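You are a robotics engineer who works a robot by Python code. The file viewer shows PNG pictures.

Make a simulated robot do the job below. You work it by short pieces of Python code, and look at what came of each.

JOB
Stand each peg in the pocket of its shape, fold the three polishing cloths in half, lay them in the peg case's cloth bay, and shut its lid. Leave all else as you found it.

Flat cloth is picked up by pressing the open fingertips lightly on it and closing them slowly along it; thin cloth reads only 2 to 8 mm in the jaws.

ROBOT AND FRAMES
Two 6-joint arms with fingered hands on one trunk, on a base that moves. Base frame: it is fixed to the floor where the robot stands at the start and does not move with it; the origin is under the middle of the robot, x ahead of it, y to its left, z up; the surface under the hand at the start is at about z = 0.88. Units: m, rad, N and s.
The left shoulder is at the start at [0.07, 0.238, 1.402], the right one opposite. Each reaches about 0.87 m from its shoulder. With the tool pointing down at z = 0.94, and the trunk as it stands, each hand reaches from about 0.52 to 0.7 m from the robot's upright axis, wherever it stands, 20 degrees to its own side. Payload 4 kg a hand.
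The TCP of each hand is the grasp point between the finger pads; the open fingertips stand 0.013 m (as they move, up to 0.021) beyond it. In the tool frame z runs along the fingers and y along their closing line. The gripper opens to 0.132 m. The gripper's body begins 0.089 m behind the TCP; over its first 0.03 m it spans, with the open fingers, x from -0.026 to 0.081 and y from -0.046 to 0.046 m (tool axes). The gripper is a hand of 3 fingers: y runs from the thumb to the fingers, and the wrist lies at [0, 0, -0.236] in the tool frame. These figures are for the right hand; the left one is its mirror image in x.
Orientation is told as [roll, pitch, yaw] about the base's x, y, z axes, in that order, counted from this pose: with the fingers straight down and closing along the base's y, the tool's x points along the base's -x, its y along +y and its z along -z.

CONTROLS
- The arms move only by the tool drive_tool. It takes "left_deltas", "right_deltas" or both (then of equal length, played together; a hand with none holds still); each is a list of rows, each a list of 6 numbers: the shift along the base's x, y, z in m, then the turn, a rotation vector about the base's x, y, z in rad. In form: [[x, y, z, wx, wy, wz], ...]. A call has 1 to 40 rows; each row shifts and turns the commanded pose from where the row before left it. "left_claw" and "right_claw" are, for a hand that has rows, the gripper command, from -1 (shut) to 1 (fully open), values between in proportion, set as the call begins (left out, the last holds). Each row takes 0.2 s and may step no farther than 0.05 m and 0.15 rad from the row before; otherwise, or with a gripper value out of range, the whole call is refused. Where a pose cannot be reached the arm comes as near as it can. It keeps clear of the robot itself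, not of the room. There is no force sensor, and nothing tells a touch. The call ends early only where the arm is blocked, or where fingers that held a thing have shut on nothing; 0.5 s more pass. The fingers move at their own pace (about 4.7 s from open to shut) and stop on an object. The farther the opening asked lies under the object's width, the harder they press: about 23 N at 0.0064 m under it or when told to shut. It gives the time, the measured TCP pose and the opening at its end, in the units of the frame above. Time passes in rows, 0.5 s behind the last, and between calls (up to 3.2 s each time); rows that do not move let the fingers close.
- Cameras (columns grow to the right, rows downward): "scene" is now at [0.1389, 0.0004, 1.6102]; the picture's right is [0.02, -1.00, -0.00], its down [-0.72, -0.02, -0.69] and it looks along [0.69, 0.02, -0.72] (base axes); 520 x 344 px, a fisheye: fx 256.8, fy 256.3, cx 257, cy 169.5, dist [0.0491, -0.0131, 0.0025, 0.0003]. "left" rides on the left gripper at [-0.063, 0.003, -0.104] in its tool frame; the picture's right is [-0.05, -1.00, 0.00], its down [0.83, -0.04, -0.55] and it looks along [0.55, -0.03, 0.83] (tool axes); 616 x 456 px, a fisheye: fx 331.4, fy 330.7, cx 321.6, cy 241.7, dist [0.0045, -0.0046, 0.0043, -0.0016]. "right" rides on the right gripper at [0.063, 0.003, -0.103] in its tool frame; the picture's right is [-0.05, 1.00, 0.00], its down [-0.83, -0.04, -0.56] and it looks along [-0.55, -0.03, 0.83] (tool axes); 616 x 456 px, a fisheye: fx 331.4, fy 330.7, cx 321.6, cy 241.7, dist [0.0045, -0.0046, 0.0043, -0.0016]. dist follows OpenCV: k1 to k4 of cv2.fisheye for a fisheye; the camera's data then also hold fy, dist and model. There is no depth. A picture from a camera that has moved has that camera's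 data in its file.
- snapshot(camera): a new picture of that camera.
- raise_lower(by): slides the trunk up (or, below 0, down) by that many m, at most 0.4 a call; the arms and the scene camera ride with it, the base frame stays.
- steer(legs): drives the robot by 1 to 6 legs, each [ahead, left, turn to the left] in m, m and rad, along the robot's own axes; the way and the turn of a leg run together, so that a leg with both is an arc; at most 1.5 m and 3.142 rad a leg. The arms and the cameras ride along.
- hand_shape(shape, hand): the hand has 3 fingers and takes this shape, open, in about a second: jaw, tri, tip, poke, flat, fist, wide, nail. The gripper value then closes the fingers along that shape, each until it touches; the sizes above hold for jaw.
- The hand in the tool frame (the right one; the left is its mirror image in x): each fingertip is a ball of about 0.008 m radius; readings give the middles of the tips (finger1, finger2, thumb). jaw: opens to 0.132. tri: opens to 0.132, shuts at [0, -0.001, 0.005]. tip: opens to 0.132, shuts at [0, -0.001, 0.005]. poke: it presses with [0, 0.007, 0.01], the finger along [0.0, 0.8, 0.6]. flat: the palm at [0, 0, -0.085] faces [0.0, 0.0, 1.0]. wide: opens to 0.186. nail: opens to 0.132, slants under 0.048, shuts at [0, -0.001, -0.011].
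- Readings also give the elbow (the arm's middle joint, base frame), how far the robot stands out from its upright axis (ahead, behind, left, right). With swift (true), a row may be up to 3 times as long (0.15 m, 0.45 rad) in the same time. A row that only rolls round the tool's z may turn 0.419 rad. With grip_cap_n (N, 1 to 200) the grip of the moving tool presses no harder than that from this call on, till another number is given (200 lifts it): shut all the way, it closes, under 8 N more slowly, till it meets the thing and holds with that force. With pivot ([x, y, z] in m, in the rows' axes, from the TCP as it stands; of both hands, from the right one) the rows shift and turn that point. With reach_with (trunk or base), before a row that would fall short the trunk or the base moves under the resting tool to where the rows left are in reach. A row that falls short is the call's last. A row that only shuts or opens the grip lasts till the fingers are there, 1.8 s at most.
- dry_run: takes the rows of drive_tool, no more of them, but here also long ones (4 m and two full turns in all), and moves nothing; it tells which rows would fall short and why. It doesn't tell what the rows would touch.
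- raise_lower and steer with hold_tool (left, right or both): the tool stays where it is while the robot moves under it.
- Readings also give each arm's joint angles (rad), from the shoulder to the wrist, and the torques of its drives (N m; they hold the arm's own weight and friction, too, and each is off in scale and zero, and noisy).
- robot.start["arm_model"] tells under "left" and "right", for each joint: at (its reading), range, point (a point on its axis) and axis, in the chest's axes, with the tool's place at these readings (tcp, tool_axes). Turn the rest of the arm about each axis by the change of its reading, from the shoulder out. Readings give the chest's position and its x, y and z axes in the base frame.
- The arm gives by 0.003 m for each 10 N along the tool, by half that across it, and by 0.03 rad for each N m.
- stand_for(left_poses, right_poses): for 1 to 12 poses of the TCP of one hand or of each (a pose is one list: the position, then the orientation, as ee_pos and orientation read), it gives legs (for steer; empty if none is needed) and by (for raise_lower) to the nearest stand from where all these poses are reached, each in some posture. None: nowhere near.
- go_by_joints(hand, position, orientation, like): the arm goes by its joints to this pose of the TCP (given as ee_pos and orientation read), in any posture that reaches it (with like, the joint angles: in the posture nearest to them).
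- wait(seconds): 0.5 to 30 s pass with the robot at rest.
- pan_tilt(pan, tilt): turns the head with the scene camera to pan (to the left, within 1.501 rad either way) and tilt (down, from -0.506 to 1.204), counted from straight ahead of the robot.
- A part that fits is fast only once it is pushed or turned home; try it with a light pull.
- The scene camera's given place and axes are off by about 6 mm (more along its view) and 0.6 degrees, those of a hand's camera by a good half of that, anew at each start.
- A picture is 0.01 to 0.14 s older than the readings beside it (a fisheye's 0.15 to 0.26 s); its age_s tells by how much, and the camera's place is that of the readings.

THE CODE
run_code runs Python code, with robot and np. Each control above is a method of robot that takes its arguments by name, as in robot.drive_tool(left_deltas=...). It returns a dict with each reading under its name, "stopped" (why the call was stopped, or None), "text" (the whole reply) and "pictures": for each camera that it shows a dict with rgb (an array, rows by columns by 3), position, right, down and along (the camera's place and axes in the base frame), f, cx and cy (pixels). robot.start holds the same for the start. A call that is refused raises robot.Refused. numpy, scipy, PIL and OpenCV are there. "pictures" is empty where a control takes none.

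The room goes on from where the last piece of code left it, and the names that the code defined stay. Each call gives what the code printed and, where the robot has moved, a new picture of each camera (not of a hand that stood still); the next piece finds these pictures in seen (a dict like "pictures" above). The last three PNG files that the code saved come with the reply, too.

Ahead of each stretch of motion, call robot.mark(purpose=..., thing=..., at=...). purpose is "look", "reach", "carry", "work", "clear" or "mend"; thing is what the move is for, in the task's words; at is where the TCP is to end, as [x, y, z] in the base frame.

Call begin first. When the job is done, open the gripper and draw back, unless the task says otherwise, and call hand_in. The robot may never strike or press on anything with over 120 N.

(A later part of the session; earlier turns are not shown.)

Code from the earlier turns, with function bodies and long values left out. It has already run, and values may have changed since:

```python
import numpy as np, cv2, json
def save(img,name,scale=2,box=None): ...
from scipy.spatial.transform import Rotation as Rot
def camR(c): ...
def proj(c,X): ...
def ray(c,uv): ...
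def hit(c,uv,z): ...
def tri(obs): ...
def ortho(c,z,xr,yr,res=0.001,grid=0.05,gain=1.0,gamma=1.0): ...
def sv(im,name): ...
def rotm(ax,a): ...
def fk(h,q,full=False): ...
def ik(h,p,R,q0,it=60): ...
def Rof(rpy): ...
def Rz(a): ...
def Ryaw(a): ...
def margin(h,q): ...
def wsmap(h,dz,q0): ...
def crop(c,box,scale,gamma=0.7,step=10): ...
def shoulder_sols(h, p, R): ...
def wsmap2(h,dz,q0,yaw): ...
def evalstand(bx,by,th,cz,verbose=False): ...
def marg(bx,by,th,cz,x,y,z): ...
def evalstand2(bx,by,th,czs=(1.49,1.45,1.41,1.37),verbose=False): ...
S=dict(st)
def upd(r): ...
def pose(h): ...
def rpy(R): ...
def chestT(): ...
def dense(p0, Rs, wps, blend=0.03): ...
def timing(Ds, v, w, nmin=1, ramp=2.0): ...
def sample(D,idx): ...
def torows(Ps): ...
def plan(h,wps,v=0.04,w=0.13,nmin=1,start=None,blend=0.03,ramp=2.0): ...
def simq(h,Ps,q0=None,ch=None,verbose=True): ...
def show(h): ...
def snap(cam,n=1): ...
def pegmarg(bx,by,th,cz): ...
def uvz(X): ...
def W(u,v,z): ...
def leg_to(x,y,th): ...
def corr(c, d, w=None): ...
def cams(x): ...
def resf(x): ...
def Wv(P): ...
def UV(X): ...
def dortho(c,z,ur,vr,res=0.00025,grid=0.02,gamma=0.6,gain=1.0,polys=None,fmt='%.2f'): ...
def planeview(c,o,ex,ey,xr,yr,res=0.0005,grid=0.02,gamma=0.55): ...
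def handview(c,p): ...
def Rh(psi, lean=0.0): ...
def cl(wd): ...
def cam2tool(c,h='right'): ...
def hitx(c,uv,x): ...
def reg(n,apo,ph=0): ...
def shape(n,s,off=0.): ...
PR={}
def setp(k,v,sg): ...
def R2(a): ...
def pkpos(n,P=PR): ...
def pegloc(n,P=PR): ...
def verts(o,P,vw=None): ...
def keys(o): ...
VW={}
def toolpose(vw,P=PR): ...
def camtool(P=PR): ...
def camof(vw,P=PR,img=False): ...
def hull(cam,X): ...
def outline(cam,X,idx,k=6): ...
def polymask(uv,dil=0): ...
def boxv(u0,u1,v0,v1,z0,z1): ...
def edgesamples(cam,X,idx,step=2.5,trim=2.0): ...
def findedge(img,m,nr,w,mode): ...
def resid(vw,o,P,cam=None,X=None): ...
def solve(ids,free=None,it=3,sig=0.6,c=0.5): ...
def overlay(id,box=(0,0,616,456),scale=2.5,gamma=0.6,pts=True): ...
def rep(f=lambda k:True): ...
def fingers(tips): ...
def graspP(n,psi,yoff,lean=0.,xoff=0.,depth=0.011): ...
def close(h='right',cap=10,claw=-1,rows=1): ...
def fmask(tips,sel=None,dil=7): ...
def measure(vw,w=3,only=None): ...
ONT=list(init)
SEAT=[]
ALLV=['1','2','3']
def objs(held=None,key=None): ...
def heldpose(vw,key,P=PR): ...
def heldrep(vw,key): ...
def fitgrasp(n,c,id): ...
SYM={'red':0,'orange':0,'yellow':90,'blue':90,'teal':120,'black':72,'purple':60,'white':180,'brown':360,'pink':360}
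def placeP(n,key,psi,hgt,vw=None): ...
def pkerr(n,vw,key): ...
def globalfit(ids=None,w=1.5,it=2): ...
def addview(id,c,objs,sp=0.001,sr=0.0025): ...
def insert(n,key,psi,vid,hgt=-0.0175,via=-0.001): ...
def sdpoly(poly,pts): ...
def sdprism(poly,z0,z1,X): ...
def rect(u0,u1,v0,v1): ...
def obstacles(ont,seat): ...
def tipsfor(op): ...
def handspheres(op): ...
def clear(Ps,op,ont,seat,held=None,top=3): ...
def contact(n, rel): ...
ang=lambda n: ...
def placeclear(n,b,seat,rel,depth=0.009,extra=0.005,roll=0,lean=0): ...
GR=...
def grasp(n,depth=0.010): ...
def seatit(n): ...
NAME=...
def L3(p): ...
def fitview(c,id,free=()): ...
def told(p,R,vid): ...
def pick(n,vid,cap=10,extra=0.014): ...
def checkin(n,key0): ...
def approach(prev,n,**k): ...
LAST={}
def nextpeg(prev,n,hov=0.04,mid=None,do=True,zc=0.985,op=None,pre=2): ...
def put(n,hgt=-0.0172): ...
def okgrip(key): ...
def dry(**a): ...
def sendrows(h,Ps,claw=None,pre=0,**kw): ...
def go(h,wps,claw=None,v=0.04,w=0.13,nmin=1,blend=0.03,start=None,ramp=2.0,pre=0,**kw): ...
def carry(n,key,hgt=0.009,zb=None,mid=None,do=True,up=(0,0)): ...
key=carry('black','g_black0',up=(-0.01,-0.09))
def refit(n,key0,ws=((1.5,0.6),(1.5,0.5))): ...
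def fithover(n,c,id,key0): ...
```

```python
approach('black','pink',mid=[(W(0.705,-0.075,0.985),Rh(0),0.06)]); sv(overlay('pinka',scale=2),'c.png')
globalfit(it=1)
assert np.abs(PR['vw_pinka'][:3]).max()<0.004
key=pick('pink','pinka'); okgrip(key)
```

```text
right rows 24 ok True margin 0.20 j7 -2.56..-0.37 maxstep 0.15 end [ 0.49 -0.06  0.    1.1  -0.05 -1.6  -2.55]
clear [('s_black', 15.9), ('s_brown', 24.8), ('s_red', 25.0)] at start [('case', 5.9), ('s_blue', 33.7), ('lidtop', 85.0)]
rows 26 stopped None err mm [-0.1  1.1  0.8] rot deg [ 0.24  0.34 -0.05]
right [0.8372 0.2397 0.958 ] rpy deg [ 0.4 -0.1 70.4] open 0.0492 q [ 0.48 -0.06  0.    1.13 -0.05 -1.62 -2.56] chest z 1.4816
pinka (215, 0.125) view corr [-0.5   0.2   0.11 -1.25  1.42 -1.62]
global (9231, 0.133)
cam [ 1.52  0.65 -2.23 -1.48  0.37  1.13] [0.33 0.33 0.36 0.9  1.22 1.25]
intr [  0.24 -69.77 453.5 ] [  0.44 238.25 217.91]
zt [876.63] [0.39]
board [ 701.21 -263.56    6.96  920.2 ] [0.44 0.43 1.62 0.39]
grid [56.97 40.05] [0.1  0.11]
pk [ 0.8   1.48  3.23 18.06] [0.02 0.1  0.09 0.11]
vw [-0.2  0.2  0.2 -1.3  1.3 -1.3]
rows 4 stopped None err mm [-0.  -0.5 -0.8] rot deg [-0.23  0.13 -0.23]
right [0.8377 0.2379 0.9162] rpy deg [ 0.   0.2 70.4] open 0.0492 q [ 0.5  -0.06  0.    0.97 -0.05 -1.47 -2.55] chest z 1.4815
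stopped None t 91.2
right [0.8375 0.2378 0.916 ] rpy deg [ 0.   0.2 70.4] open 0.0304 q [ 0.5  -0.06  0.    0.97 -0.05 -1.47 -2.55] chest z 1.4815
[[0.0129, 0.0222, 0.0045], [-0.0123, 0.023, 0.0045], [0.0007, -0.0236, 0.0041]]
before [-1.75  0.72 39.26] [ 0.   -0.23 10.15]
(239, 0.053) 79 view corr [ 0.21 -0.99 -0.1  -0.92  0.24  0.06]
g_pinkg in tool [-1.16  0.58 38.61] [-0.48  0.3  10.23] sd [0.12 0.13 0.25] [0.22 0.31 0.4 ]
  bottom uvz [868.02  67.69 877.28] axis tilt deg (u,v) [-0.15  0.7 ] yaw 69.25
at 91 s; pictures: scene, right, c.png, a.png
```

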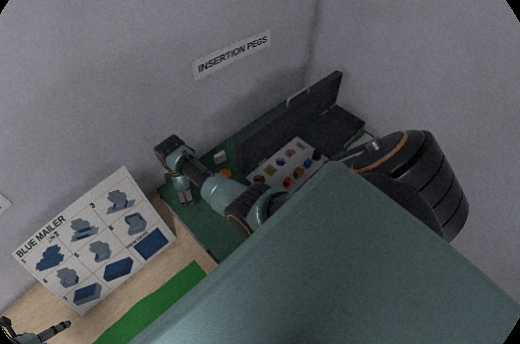

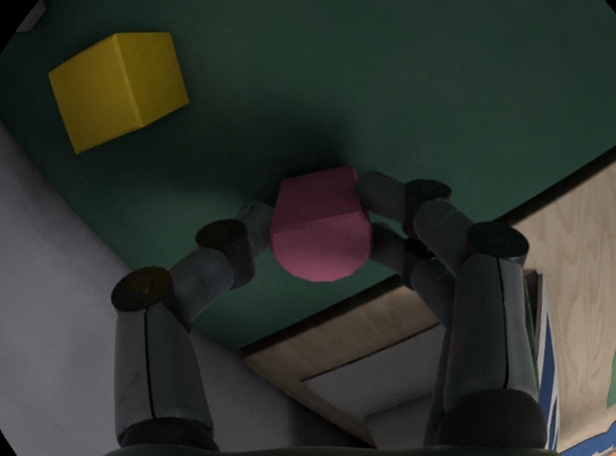

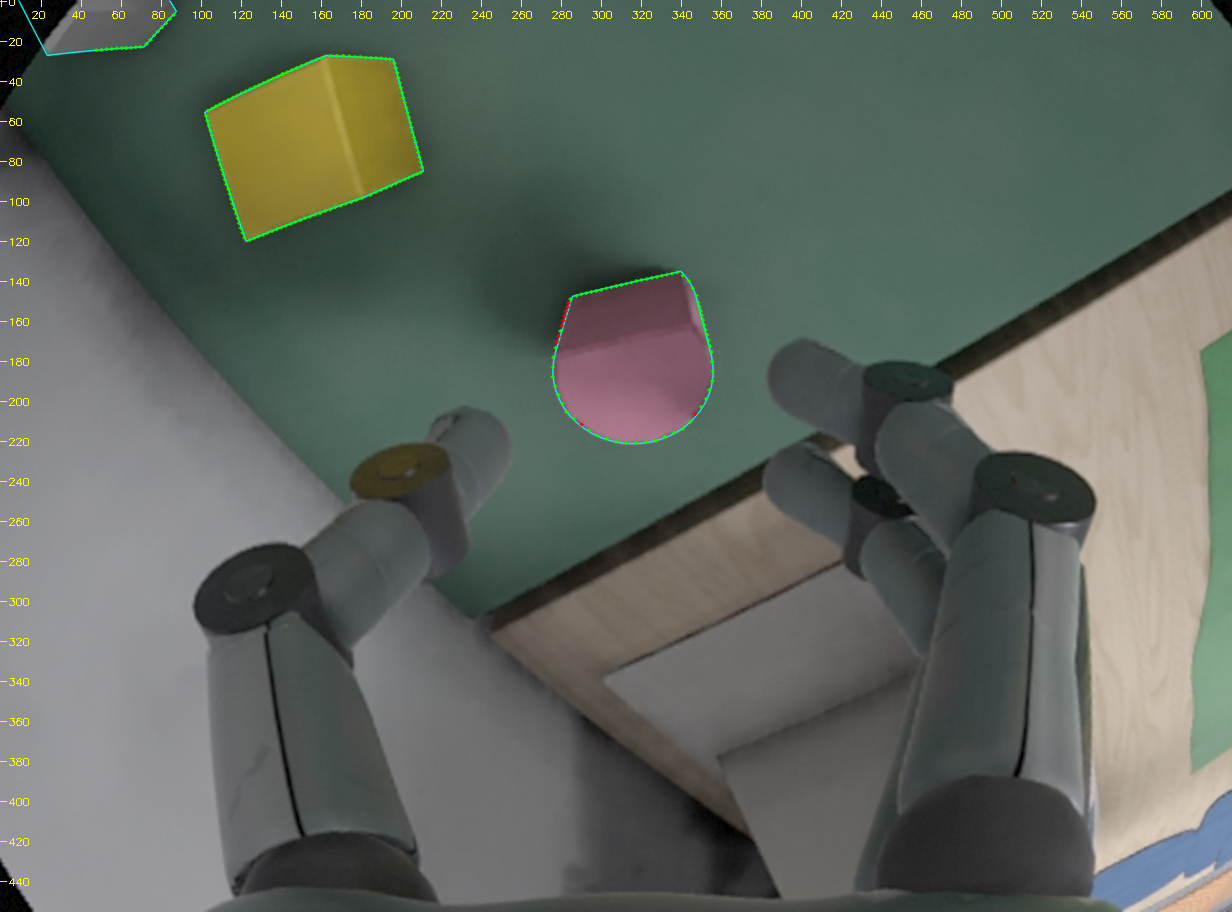

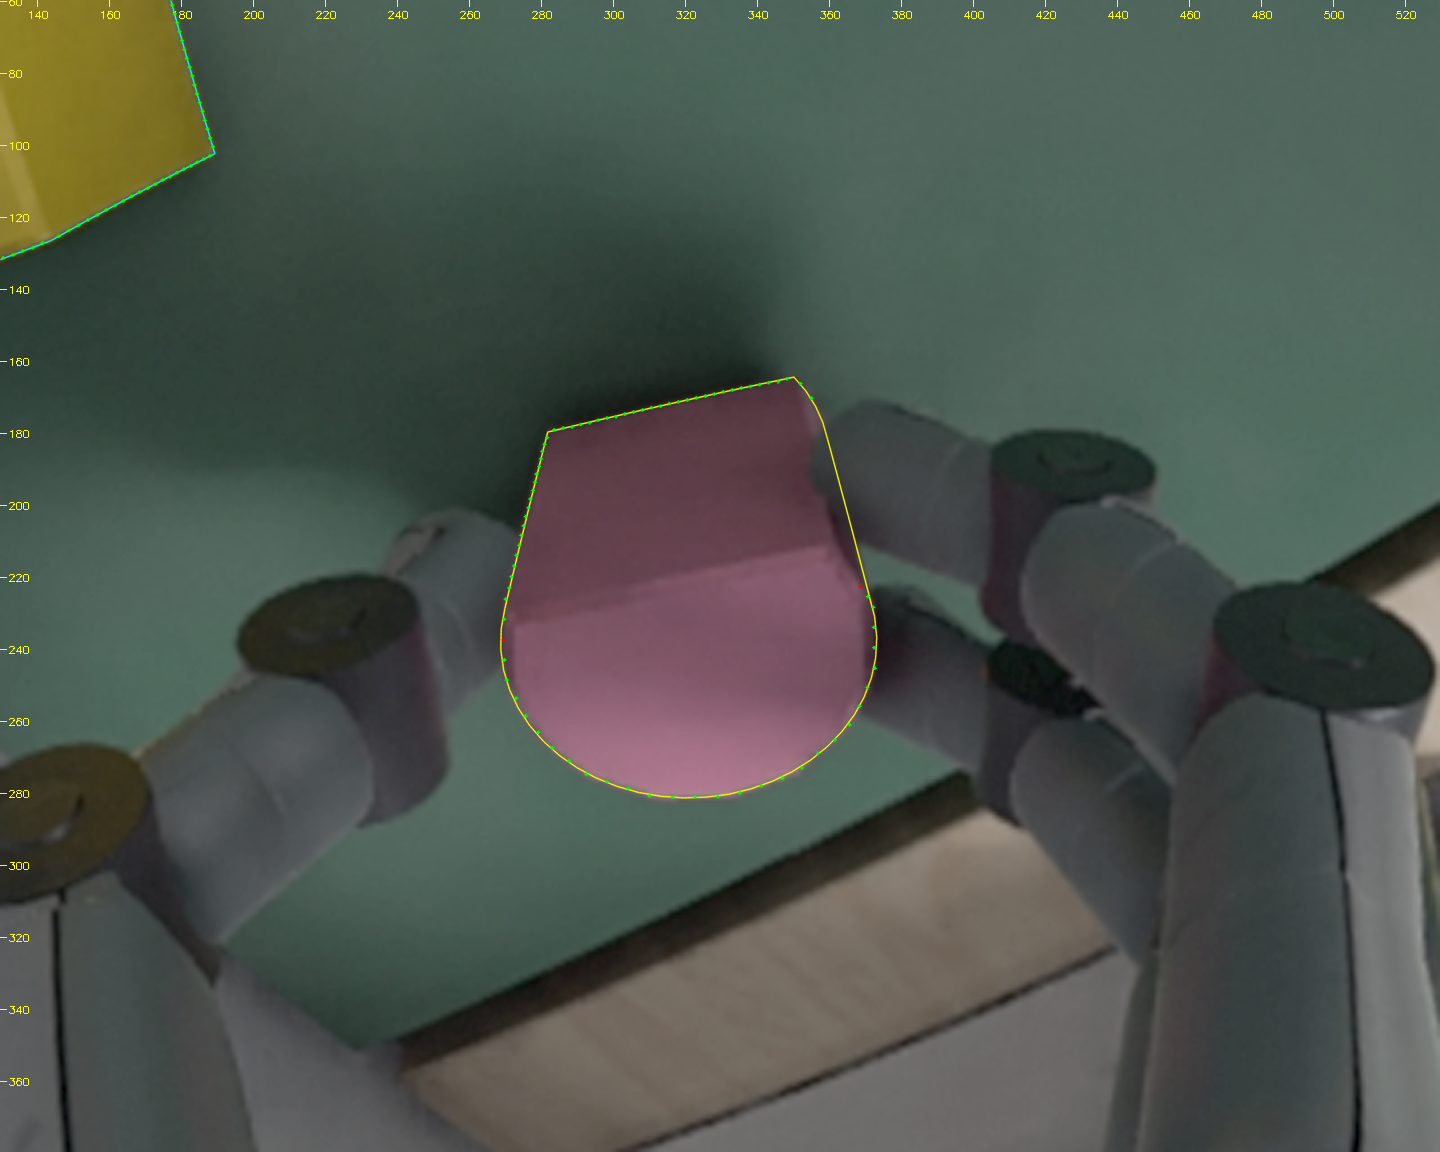

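```python
zc=0.9595+PR[key][2]
key=carry('pink',key,mid=[(W(0.715,-0.075,zc),Rh(15),0.06),(W(0.725,-0.26,zc),Rh(-6),0.04)])
globalfit(it=1); pkerr('pink',VW['pinkh'],key)
```

```text
right rows 18 ok True margin 0.16 j7 -2.56..-1.54 maxstep 0.16 end [ 0.2   0.81  0.    1.07  0.81 -1.42 -1.74]
clear [('case', 5.7), ('lidtop', 20.3), ('lidside', 23.7), ('s_teal', 27.6)]
rows 18 stopped None err mm [0.8 0.4 1. ] rot deg [-0.19 -0.22  0.21]
right [ 0.7896 -0.168   0.9688] rpy deg [ 0.3 -0.5  1.8] open 0.03 q [ 0.18  0.82  0.    1.11  0.82 -1.42 -1.72] chest z 1.4816
(78, 0.132) (484, 0.298) view corr [-1.13 -1.6  -1.11  3.52  1.52  1.52]
g_pinkh in tool [-1.09  0.64 38.54] [-0.56  0.23 10.57] sd [0.12 0.13 0.24] [0.23 0.29 0.38]
  bottom uvz [ 740.91 -321.4   929.17] axis tilt deg (u,v) [-0.19  0.1 ] yaw 1.03
  off pocket mm [-0.57 -1.02  8.97] yaw err 0.63 tilt [-0.19  0.1 ]
global (9991, 0.132)
cam [ 1.43  0.49 -2.22 -1.32  0.99  0.62] [0.3  0.3  0.32 0.88 1.16 1.17]
intr [  0.18 -69.1  446.8 ] [  0.43 235.57 214.48]
zt [876.64] [0.35]
board [ 701.31 -263.33    7.43  920.21] [0.41 0.4  1.5  0.36]
grid [56.95 40.02] [0.09 0.11]
pk [ 0.81  1.47  3.26 18.08] [0.02 0.09 0.09 0.1 ]
  off pocket mm [-0.33 -0.93  8.72] yaw err 0.78 tilt [0.02 0.02]
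at 96 s; pictures: scene, right, a.png
```

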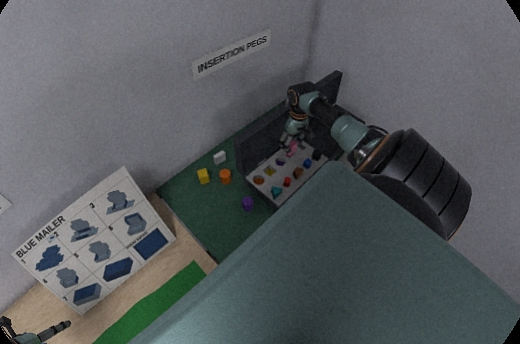

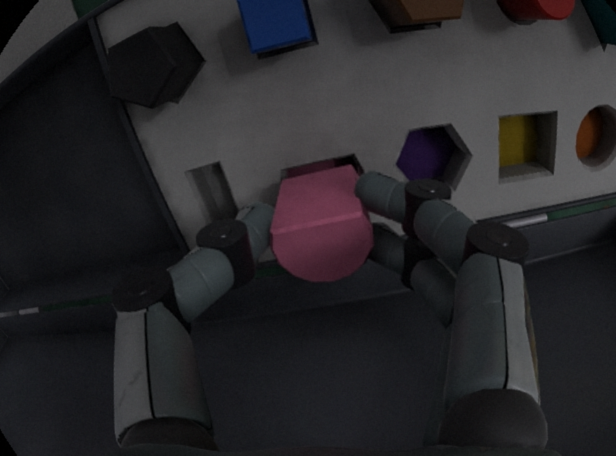

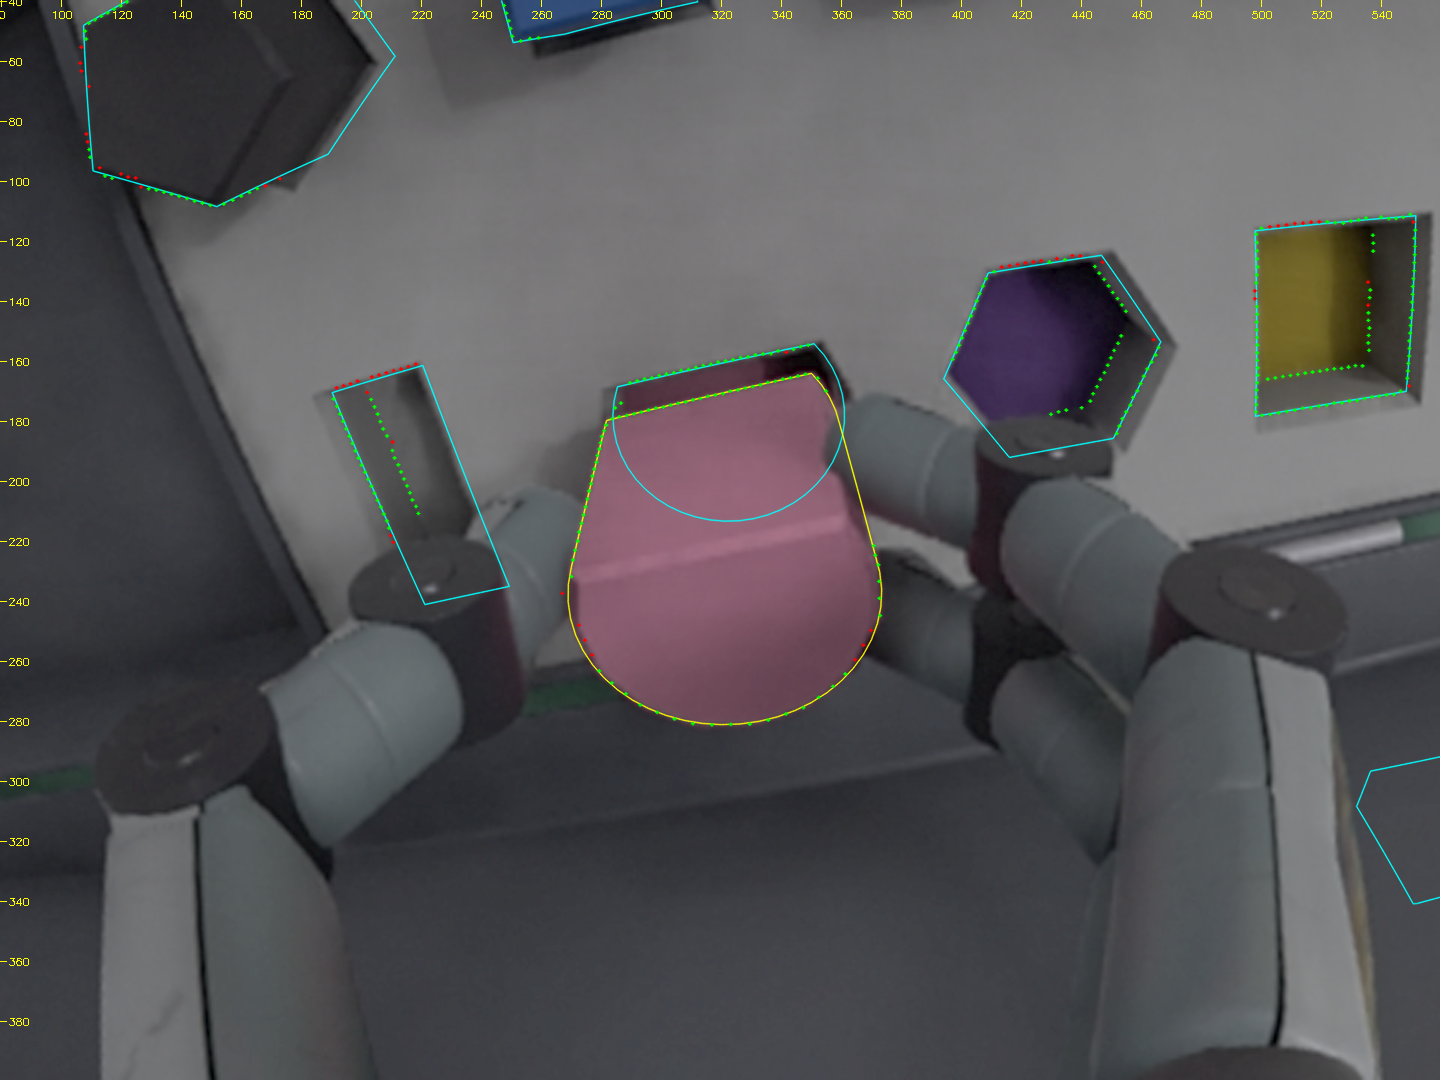

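```python
put('pink')
midY=[(W(0.72,-0.26,0.985),Rh(-10),0.04),(W(0.72,-0.055,0.985),Rh(-16),0.05),(W(0.83,-0.02,0.985),Rh(-21),0.04)]
nextpeg('pink','yellow',mid=midY,do=False)
c,Rc=chestT()
for n in ('yellow','orange','white'):
    pg,Rg,op=grasp(n)
    for dz in (0,-0.03,-0.06,-0.09):
        q,ok=ik('right',Rc.T@(pg-c-[0,0,dz]),Rc.T@Rg,np.array([0.5,0.2,0,1.0,0.2,-1.5,-1])); print(n,dz,ok,np.round(q,2))
```

```text
rows 6 stopped None err mm [-0.1 -0.5  0. ] rot deg [-0.03  0.14  0.32]
right [ 0.7896 -0.1675  0.9429] rpy deg [ 0.3 -0.4  1.3] open 0.03 q [ 0.22  0.76  0.    1.01  0.77 -1.37 -1.76] chest z 1.4816
in-hand shift mm [-0.4 -0.5  0.1] deg [-0.7 -0.6  0.8]
  off pocket mm [  0.85   0.07 -14.32] yaw err 1.08 tilt [-0.17  0.78]
right rows 16 ok True margin 0.21 j7 -1.78..-1.20 maxstep 0.21 end [ 0.63  0.11  0.    0.87  0.09 -1.51 -1.22]
clear [('s_pink', 13.5), ('lidtop', 19.5), ('yellow', 25.9)] at start [('case', 5.9), ('lidtop', 19.3), ('handle', 41.5)]
yellow 0 True [ 0.69  0.1   0.    0.64  0.08 -1.34 -1.23]
yellow -0.03 True [ 0.64  0.11  0.    0.82  0.09 -1.47 -1.22]
yellow -0.06 True [ 0.62  0.12  0.    0.95  0.1  -1.58 -1.21]
yellow -0.09 True [ 0.62  0.12  0.    1.05  0.1  -1.67 -1.2 ]
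orange 0 True [ 0.38  0.2   0.    1.11  0.1  -1.46  0.28]
orange -0.03 True [ 0.37  0.22  0.    1.22  0.12 -1.56  0.29]
orange -0.06 True [ 0.37  0.23  0.    1.32  0.13 -1.65  0.3 ]
orange -0.09 True [ 0.38  0.25  0.    1.4   0.14 -1.74  0.31]
white 0 False [ 0.81  0.25  0.    0.43  0.18 -1.26 -0.13]
white -0.03 False [ 1.05  0.25  0.    0.04  0.14 -1.1  -0.17]
white -0.06 True [ 0.87  0.27  0.    0.47  0.17 -1.37 -0.12]
white -0.09 True [ 0.81  0.28  0.    0.67  0.19 -1.51 -0.1 ]
at 97 s; pictures: scene, right, a.png
```

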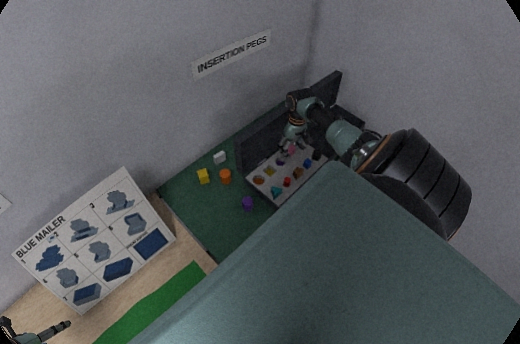

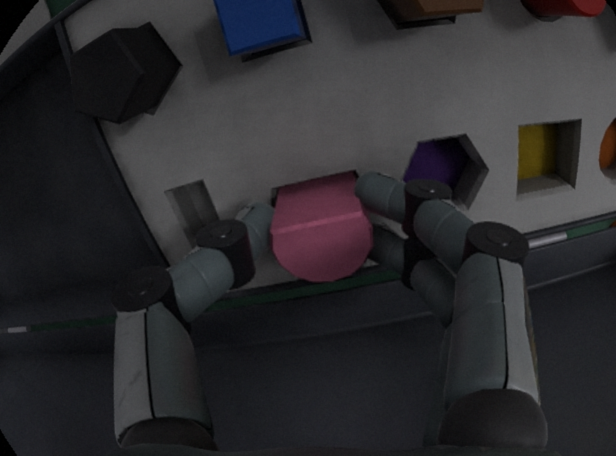

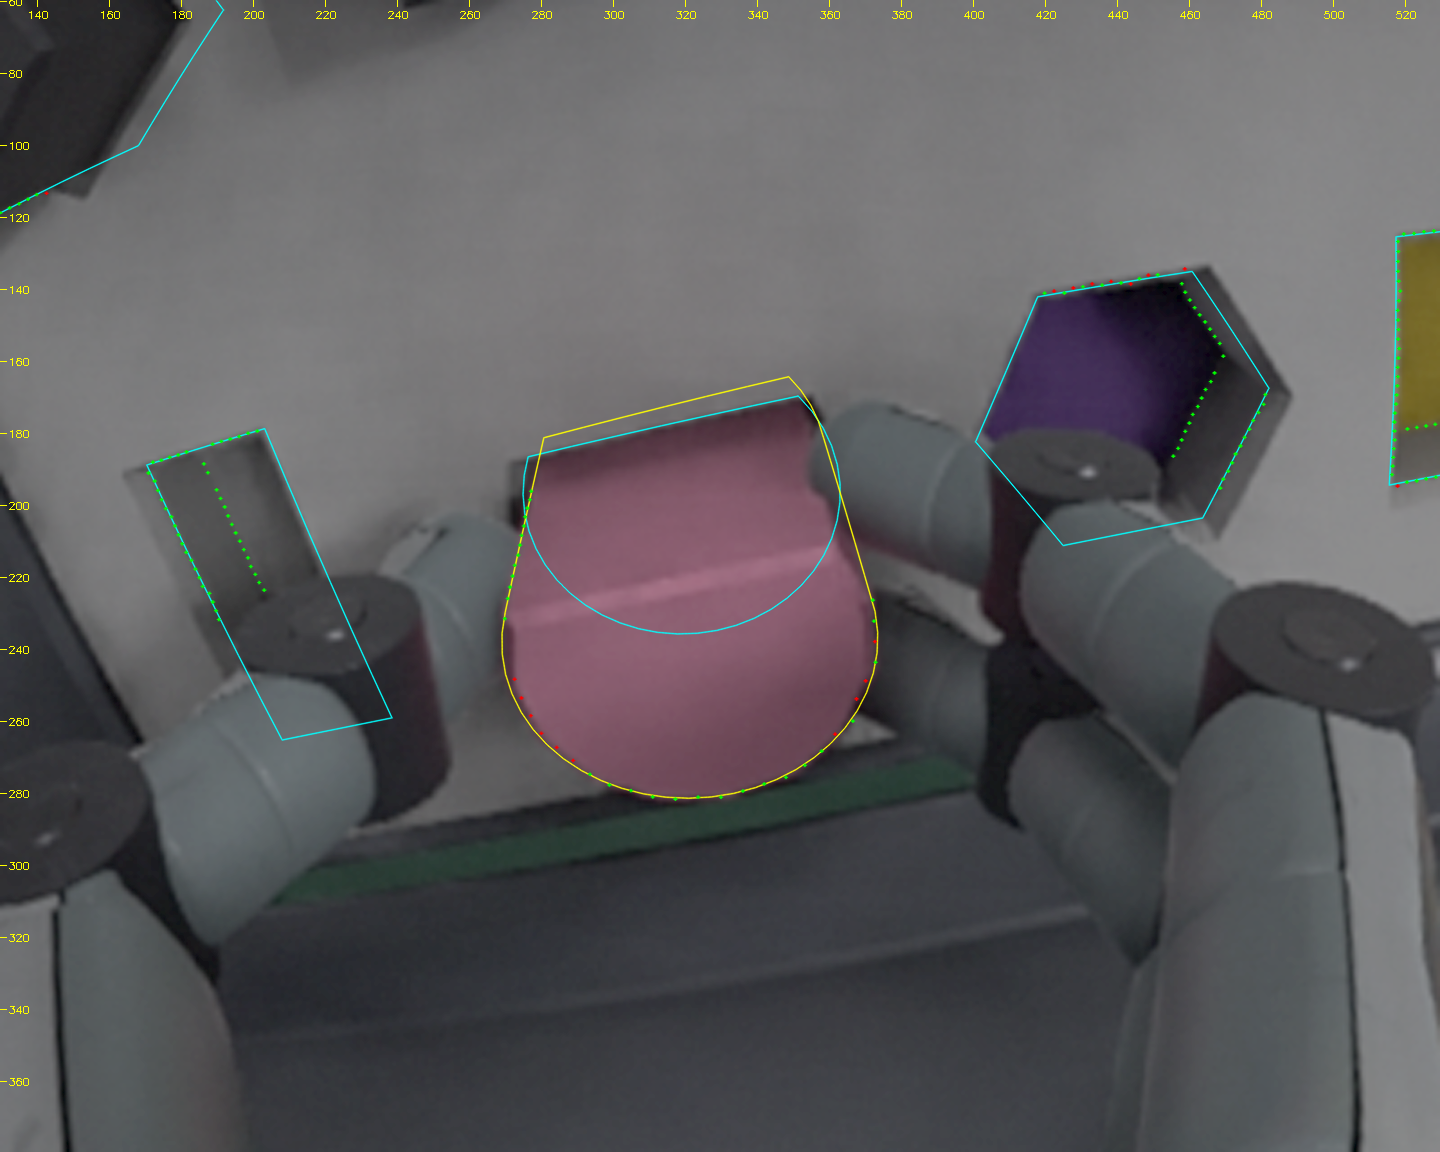

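```python
approach('pink','yellow',mid=midY); sv(overlay('yellowa',scale=2),'c.png')
assert np.abs(PR['vw_yellowa'][:3]).max()<0.004
key=pick('yellow','yellowa'); okgrip(key)
```

```text
right rows 16 ok True margin 0.21 j7 -1.78..-1.20 maxstep 0.21 end [ 0.63  0.11  0.    0.87  0.09 -1.51 -1.22]
clear [('s_pink', 13.5), ('lidtop', 19.5), ('yellow', 25.9)] at start [('case', 5.9), ('lidtop', 19.3), ('handle', 41.5)]
rows 18 stopped None err mm [-0.4 -0.1  0.1] rot deg [-0.11  0.02 -0.3 ]
right [0.8871 0.1552 0.9572] rpy deg [ -0.1   0.  -12.3] open 0.0492 q [ 0.61  0.12  0.    0.91  0.09 -1.52 -1.21] chest z 1.4816
yellowa (209, 0.122) view corr [-0.19  0.23 -0.14  1.41 -0.84 -1.05]
vw [-0.2  0.2 -0.1  1.4 -0.8 -1. ]
rows 4 stopped None err mm [ 0.   0.  -0.3] rot deg [-0.26 -0.27  0.15]
right [0.8877 0.1551 0.917 ] rpy deg [ -0.3  -0.3 -11.8] open 0.0492 q [ 0.66  0.1   0.    0.7   0.08 -1.36 -1.23] chest z 1.4816
stopped None t 105.9
right [0.888  0.1551 0.9168] rpy deg [ -0.3  -0.3 -11.8] open 0.0307 q [ 0.66  0.1   0.    0.7   0.08 -1.36 -1.23] chest z 1.4815
[[0.0121, 0.0222, 0.0045], [-0.0119, 0.0224, 0.0049], [-0.0004, -0.0248, 0.0036]]
before [ 0.6  -0.73 40.18] [ 0.28  0.32 -0.31]
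(248, 0.148) 140 view corr [-0.25 -0.45  0.02  0.   -0.65  1.73]
g_yellowg in tool [ 0.14 -0.7  40.14] [-0.49 -0.34  0.75] sd [0.08 0.12 0.16] [0.18 0.24 0.19]
  bottom uvz [900.53 -24.75 876.68] axis tilt deg (u,v) [-0.31  0.97] yaw -22.36
at 106 s; pictures: scene, right, c.png, a.png
```

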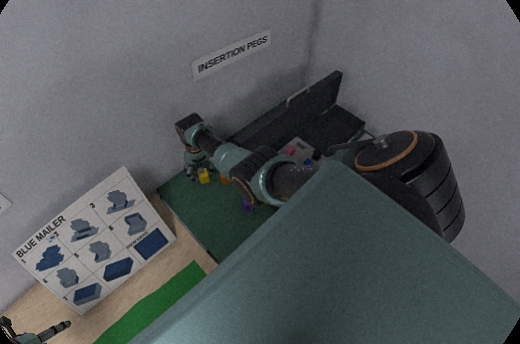

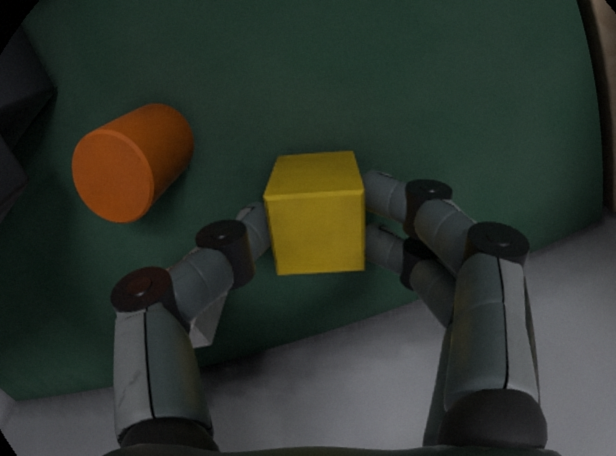

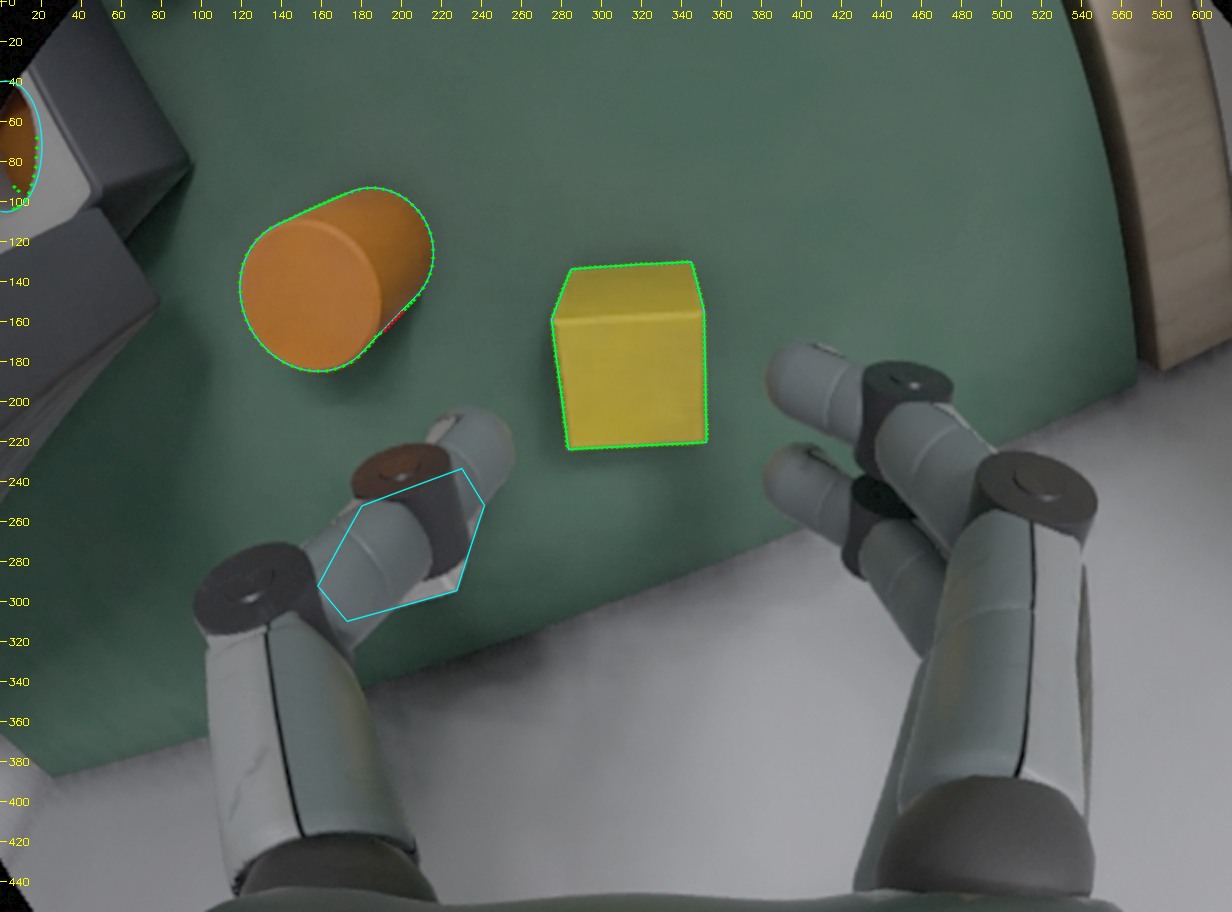

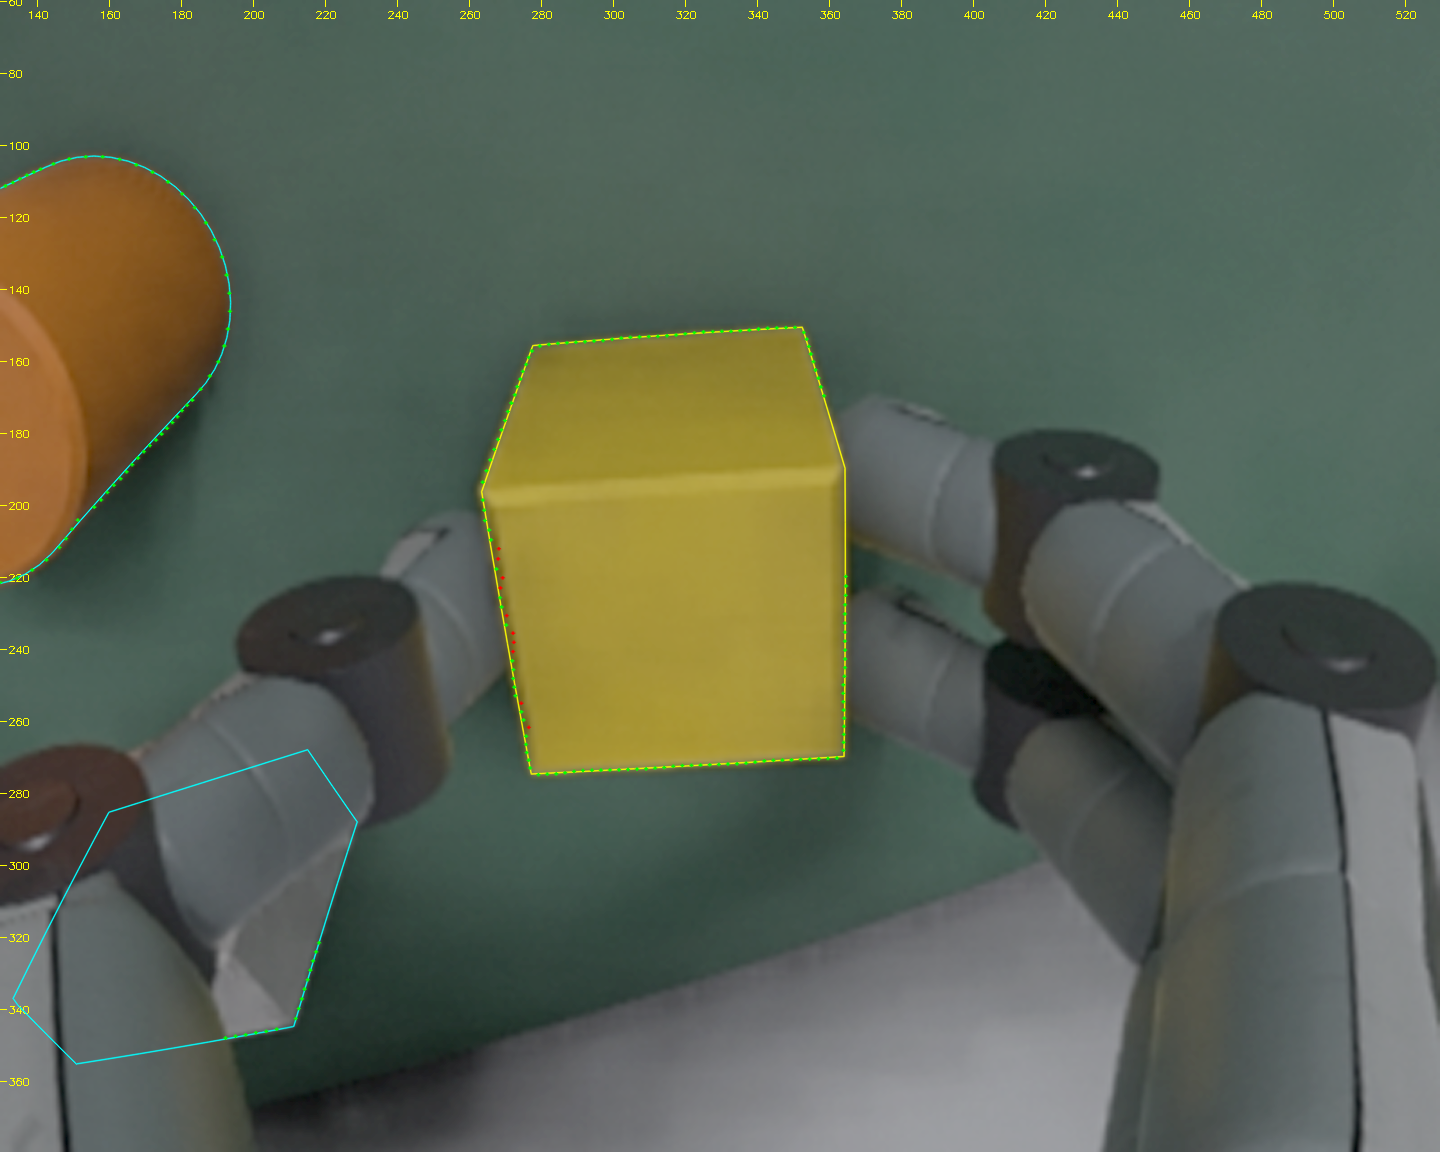

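```python
zc=0.947+PR[key][2]
key=carry('yellow',key,zb=0.947,up=(-0.005,0),mid=[(W(0.82,-0.02,zc),Rh(-16),0.04),(W(0.728,-0.06,zc),Rh(-8),0.05)])
globalfit(it=1); pkerr('yellow',VW['yellowh'],key); rep(lambda k:k.startswith('seat'))
```

```text
right rows 13 ok True margin 0.21 j7 -1.63..-1.22 maxstep 0.20 end [ 0.08  0.68  0.    1.44  0.68 -1.56 -1.63]
clear [('case', 5.7), ('lidtop', 18.3), ('lidside', 23.7), ('purple', 24.6)]
rows 13 stopped None err mm [-0.2 -0.6  1.1] rot deg [ 0.16  0.21 -0.2 ]
right [ 0.7671 -0.0557  0.9705] rpy deg [ 0.7  0.5 10.9] open 0.0304 q [ 0.07  0.68  0.    1.46  0.7  -1.56 -1.62] chest z 1.4816
(138, 0.241) (561, 0.263) view corr [ 0.44 -0.13 -0.63  0.87  5.14  0.2 ]
g_yellowh in tool [ 0.37 -0.85 40.95] [-0.8   1.22  0.51] sd [0.08 0.14 0.22] [0.22 0.32 0.22]
  bottom uvz [ 740.41 -206.74  928.93] axis tilt deg (u,v) [ 2.01 -0.01] yaw 0.02
  off pocket mm [-0.43 -0.73  8.71] yaw err -0.41 tilt [ 2.01 -0.01]
global (10990, 0.134)
cam [ 1.39  0.54 -2.28 -1.06  1.14  0.81] [0.28 0.28 0.3  0.84 1.11 1.1 ]
intr [  0.43 -72.38 431.48] [  0.41 232.52 207.4 ]
zt [876.72] [0.32]
board [ 701.28 -263.34    7.31  920.26] [0.39 0.38 1.44 0.33]
grid [56.94 40.01] [0.09 0.11]
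pk [ 0.82  1.44  3.27 18.08] [0.02 0.09 0.09 0.1 ]
  off pocket mm [-0.36 -0.75  8.71] yaw err -0.39 tilt [ 2.06 -0.02]
seat_red [-0.17 -0.04  0.    0.72] [0.1  0.13 0.1  0.52]
seat_teal [ -0.53  -0.17 -26.48   0.82] [0.1  0.12 4.77 0.17]
seat_blue [  0.15  -0.16 -12.63   0.42] [0.1  0.12 3.35 0.21]
seat_brown [-0.38  0.83 10.93 -0.25] [0.12 0.3  7.02 0.57]
seat_black [0.5  0.11 2.75 0.15] [0.13 0.31 8.38 0.45]
seat_pink [ 0.37 -0.03 11.84  0.08] [ 0.44  0.63 35.59  0.65]
at 109 s; pictures: scene, right, a.png
```

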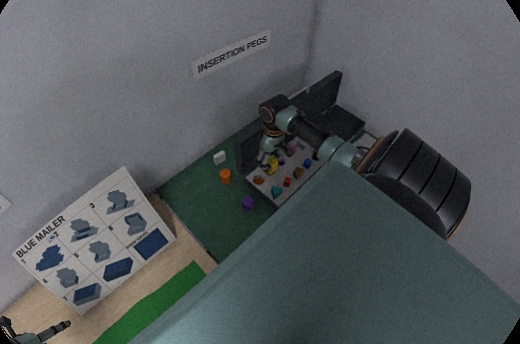

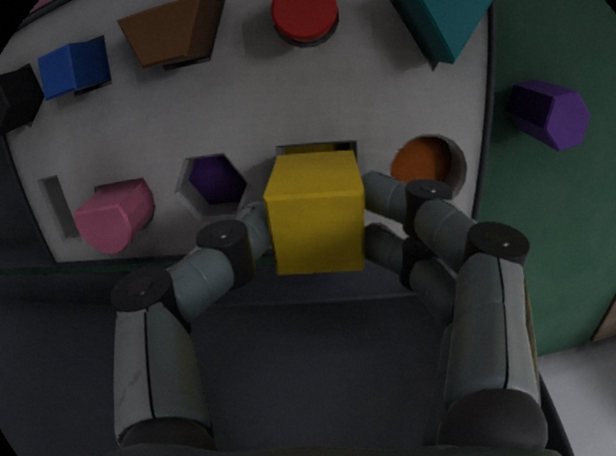

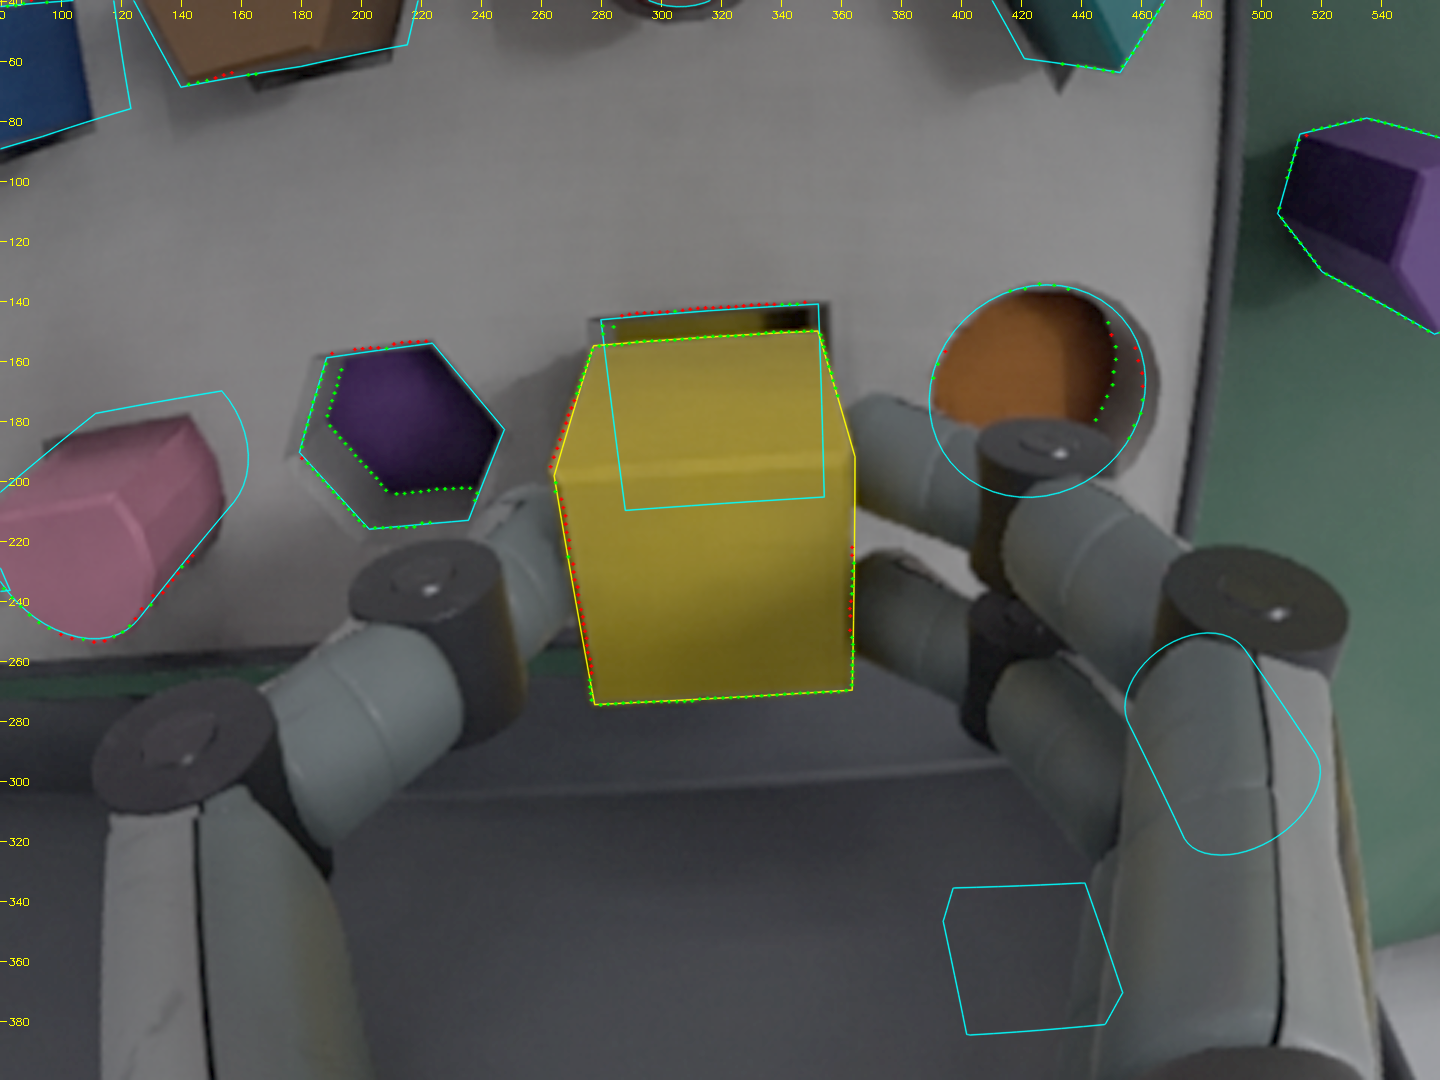

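```python
PR['g_yellowh']=0.7*PR['g_yellowg']+0.3*PR['g_yellowh']; pkerr('yellow',VW['yellowh'],'g_yellowh')
put('yellow',hgt=-0.0178)
nextpeg('yellow','purple',mid=[(W(0.72,-0.17,0.985),Rh(-12),0.03)],do=False)
```

```text
off pocket mm [-0.2  -0.64  9.32] yaw err -0.21 tilt [ 0.89 -0.25]
rows 6 stopped None err mm [-0.1  0.3 -0.5] rot deg [ 0.01 -0.26  0.02]
right [ 0.7664 -0.0547  0.9429] rpy deg [ 0.4 -0.6 11.1] open 0.0304 q [ 0.06  0.64  0.    1.4   0.65 -1.48 -1.65] chest z 1.4816
in-hand shift mm [-1.7 -0.8  1. ] deg [-1.2 -1.  -1.1]
  off pocket mm [  1.55  -0.35 -18.36] yaw err -1.13 tilt [-1.43  1.3 ]
right rows 14 ok True margin 0.34 j7 -1.66..-0.19 maxstep 0.17 end [-0.11  0.39  0.    1.81  0.4  -1.62 -0.2 ]
clear [('s_yellow', 15.5), ('lidtop', 21.6), ('s_teal', 23.6)] at start [('case', 6.1), ('lidtop', 20.2), ('s_teal', 39.1)]
at 111 s; pictures: scene, right, a.png
```

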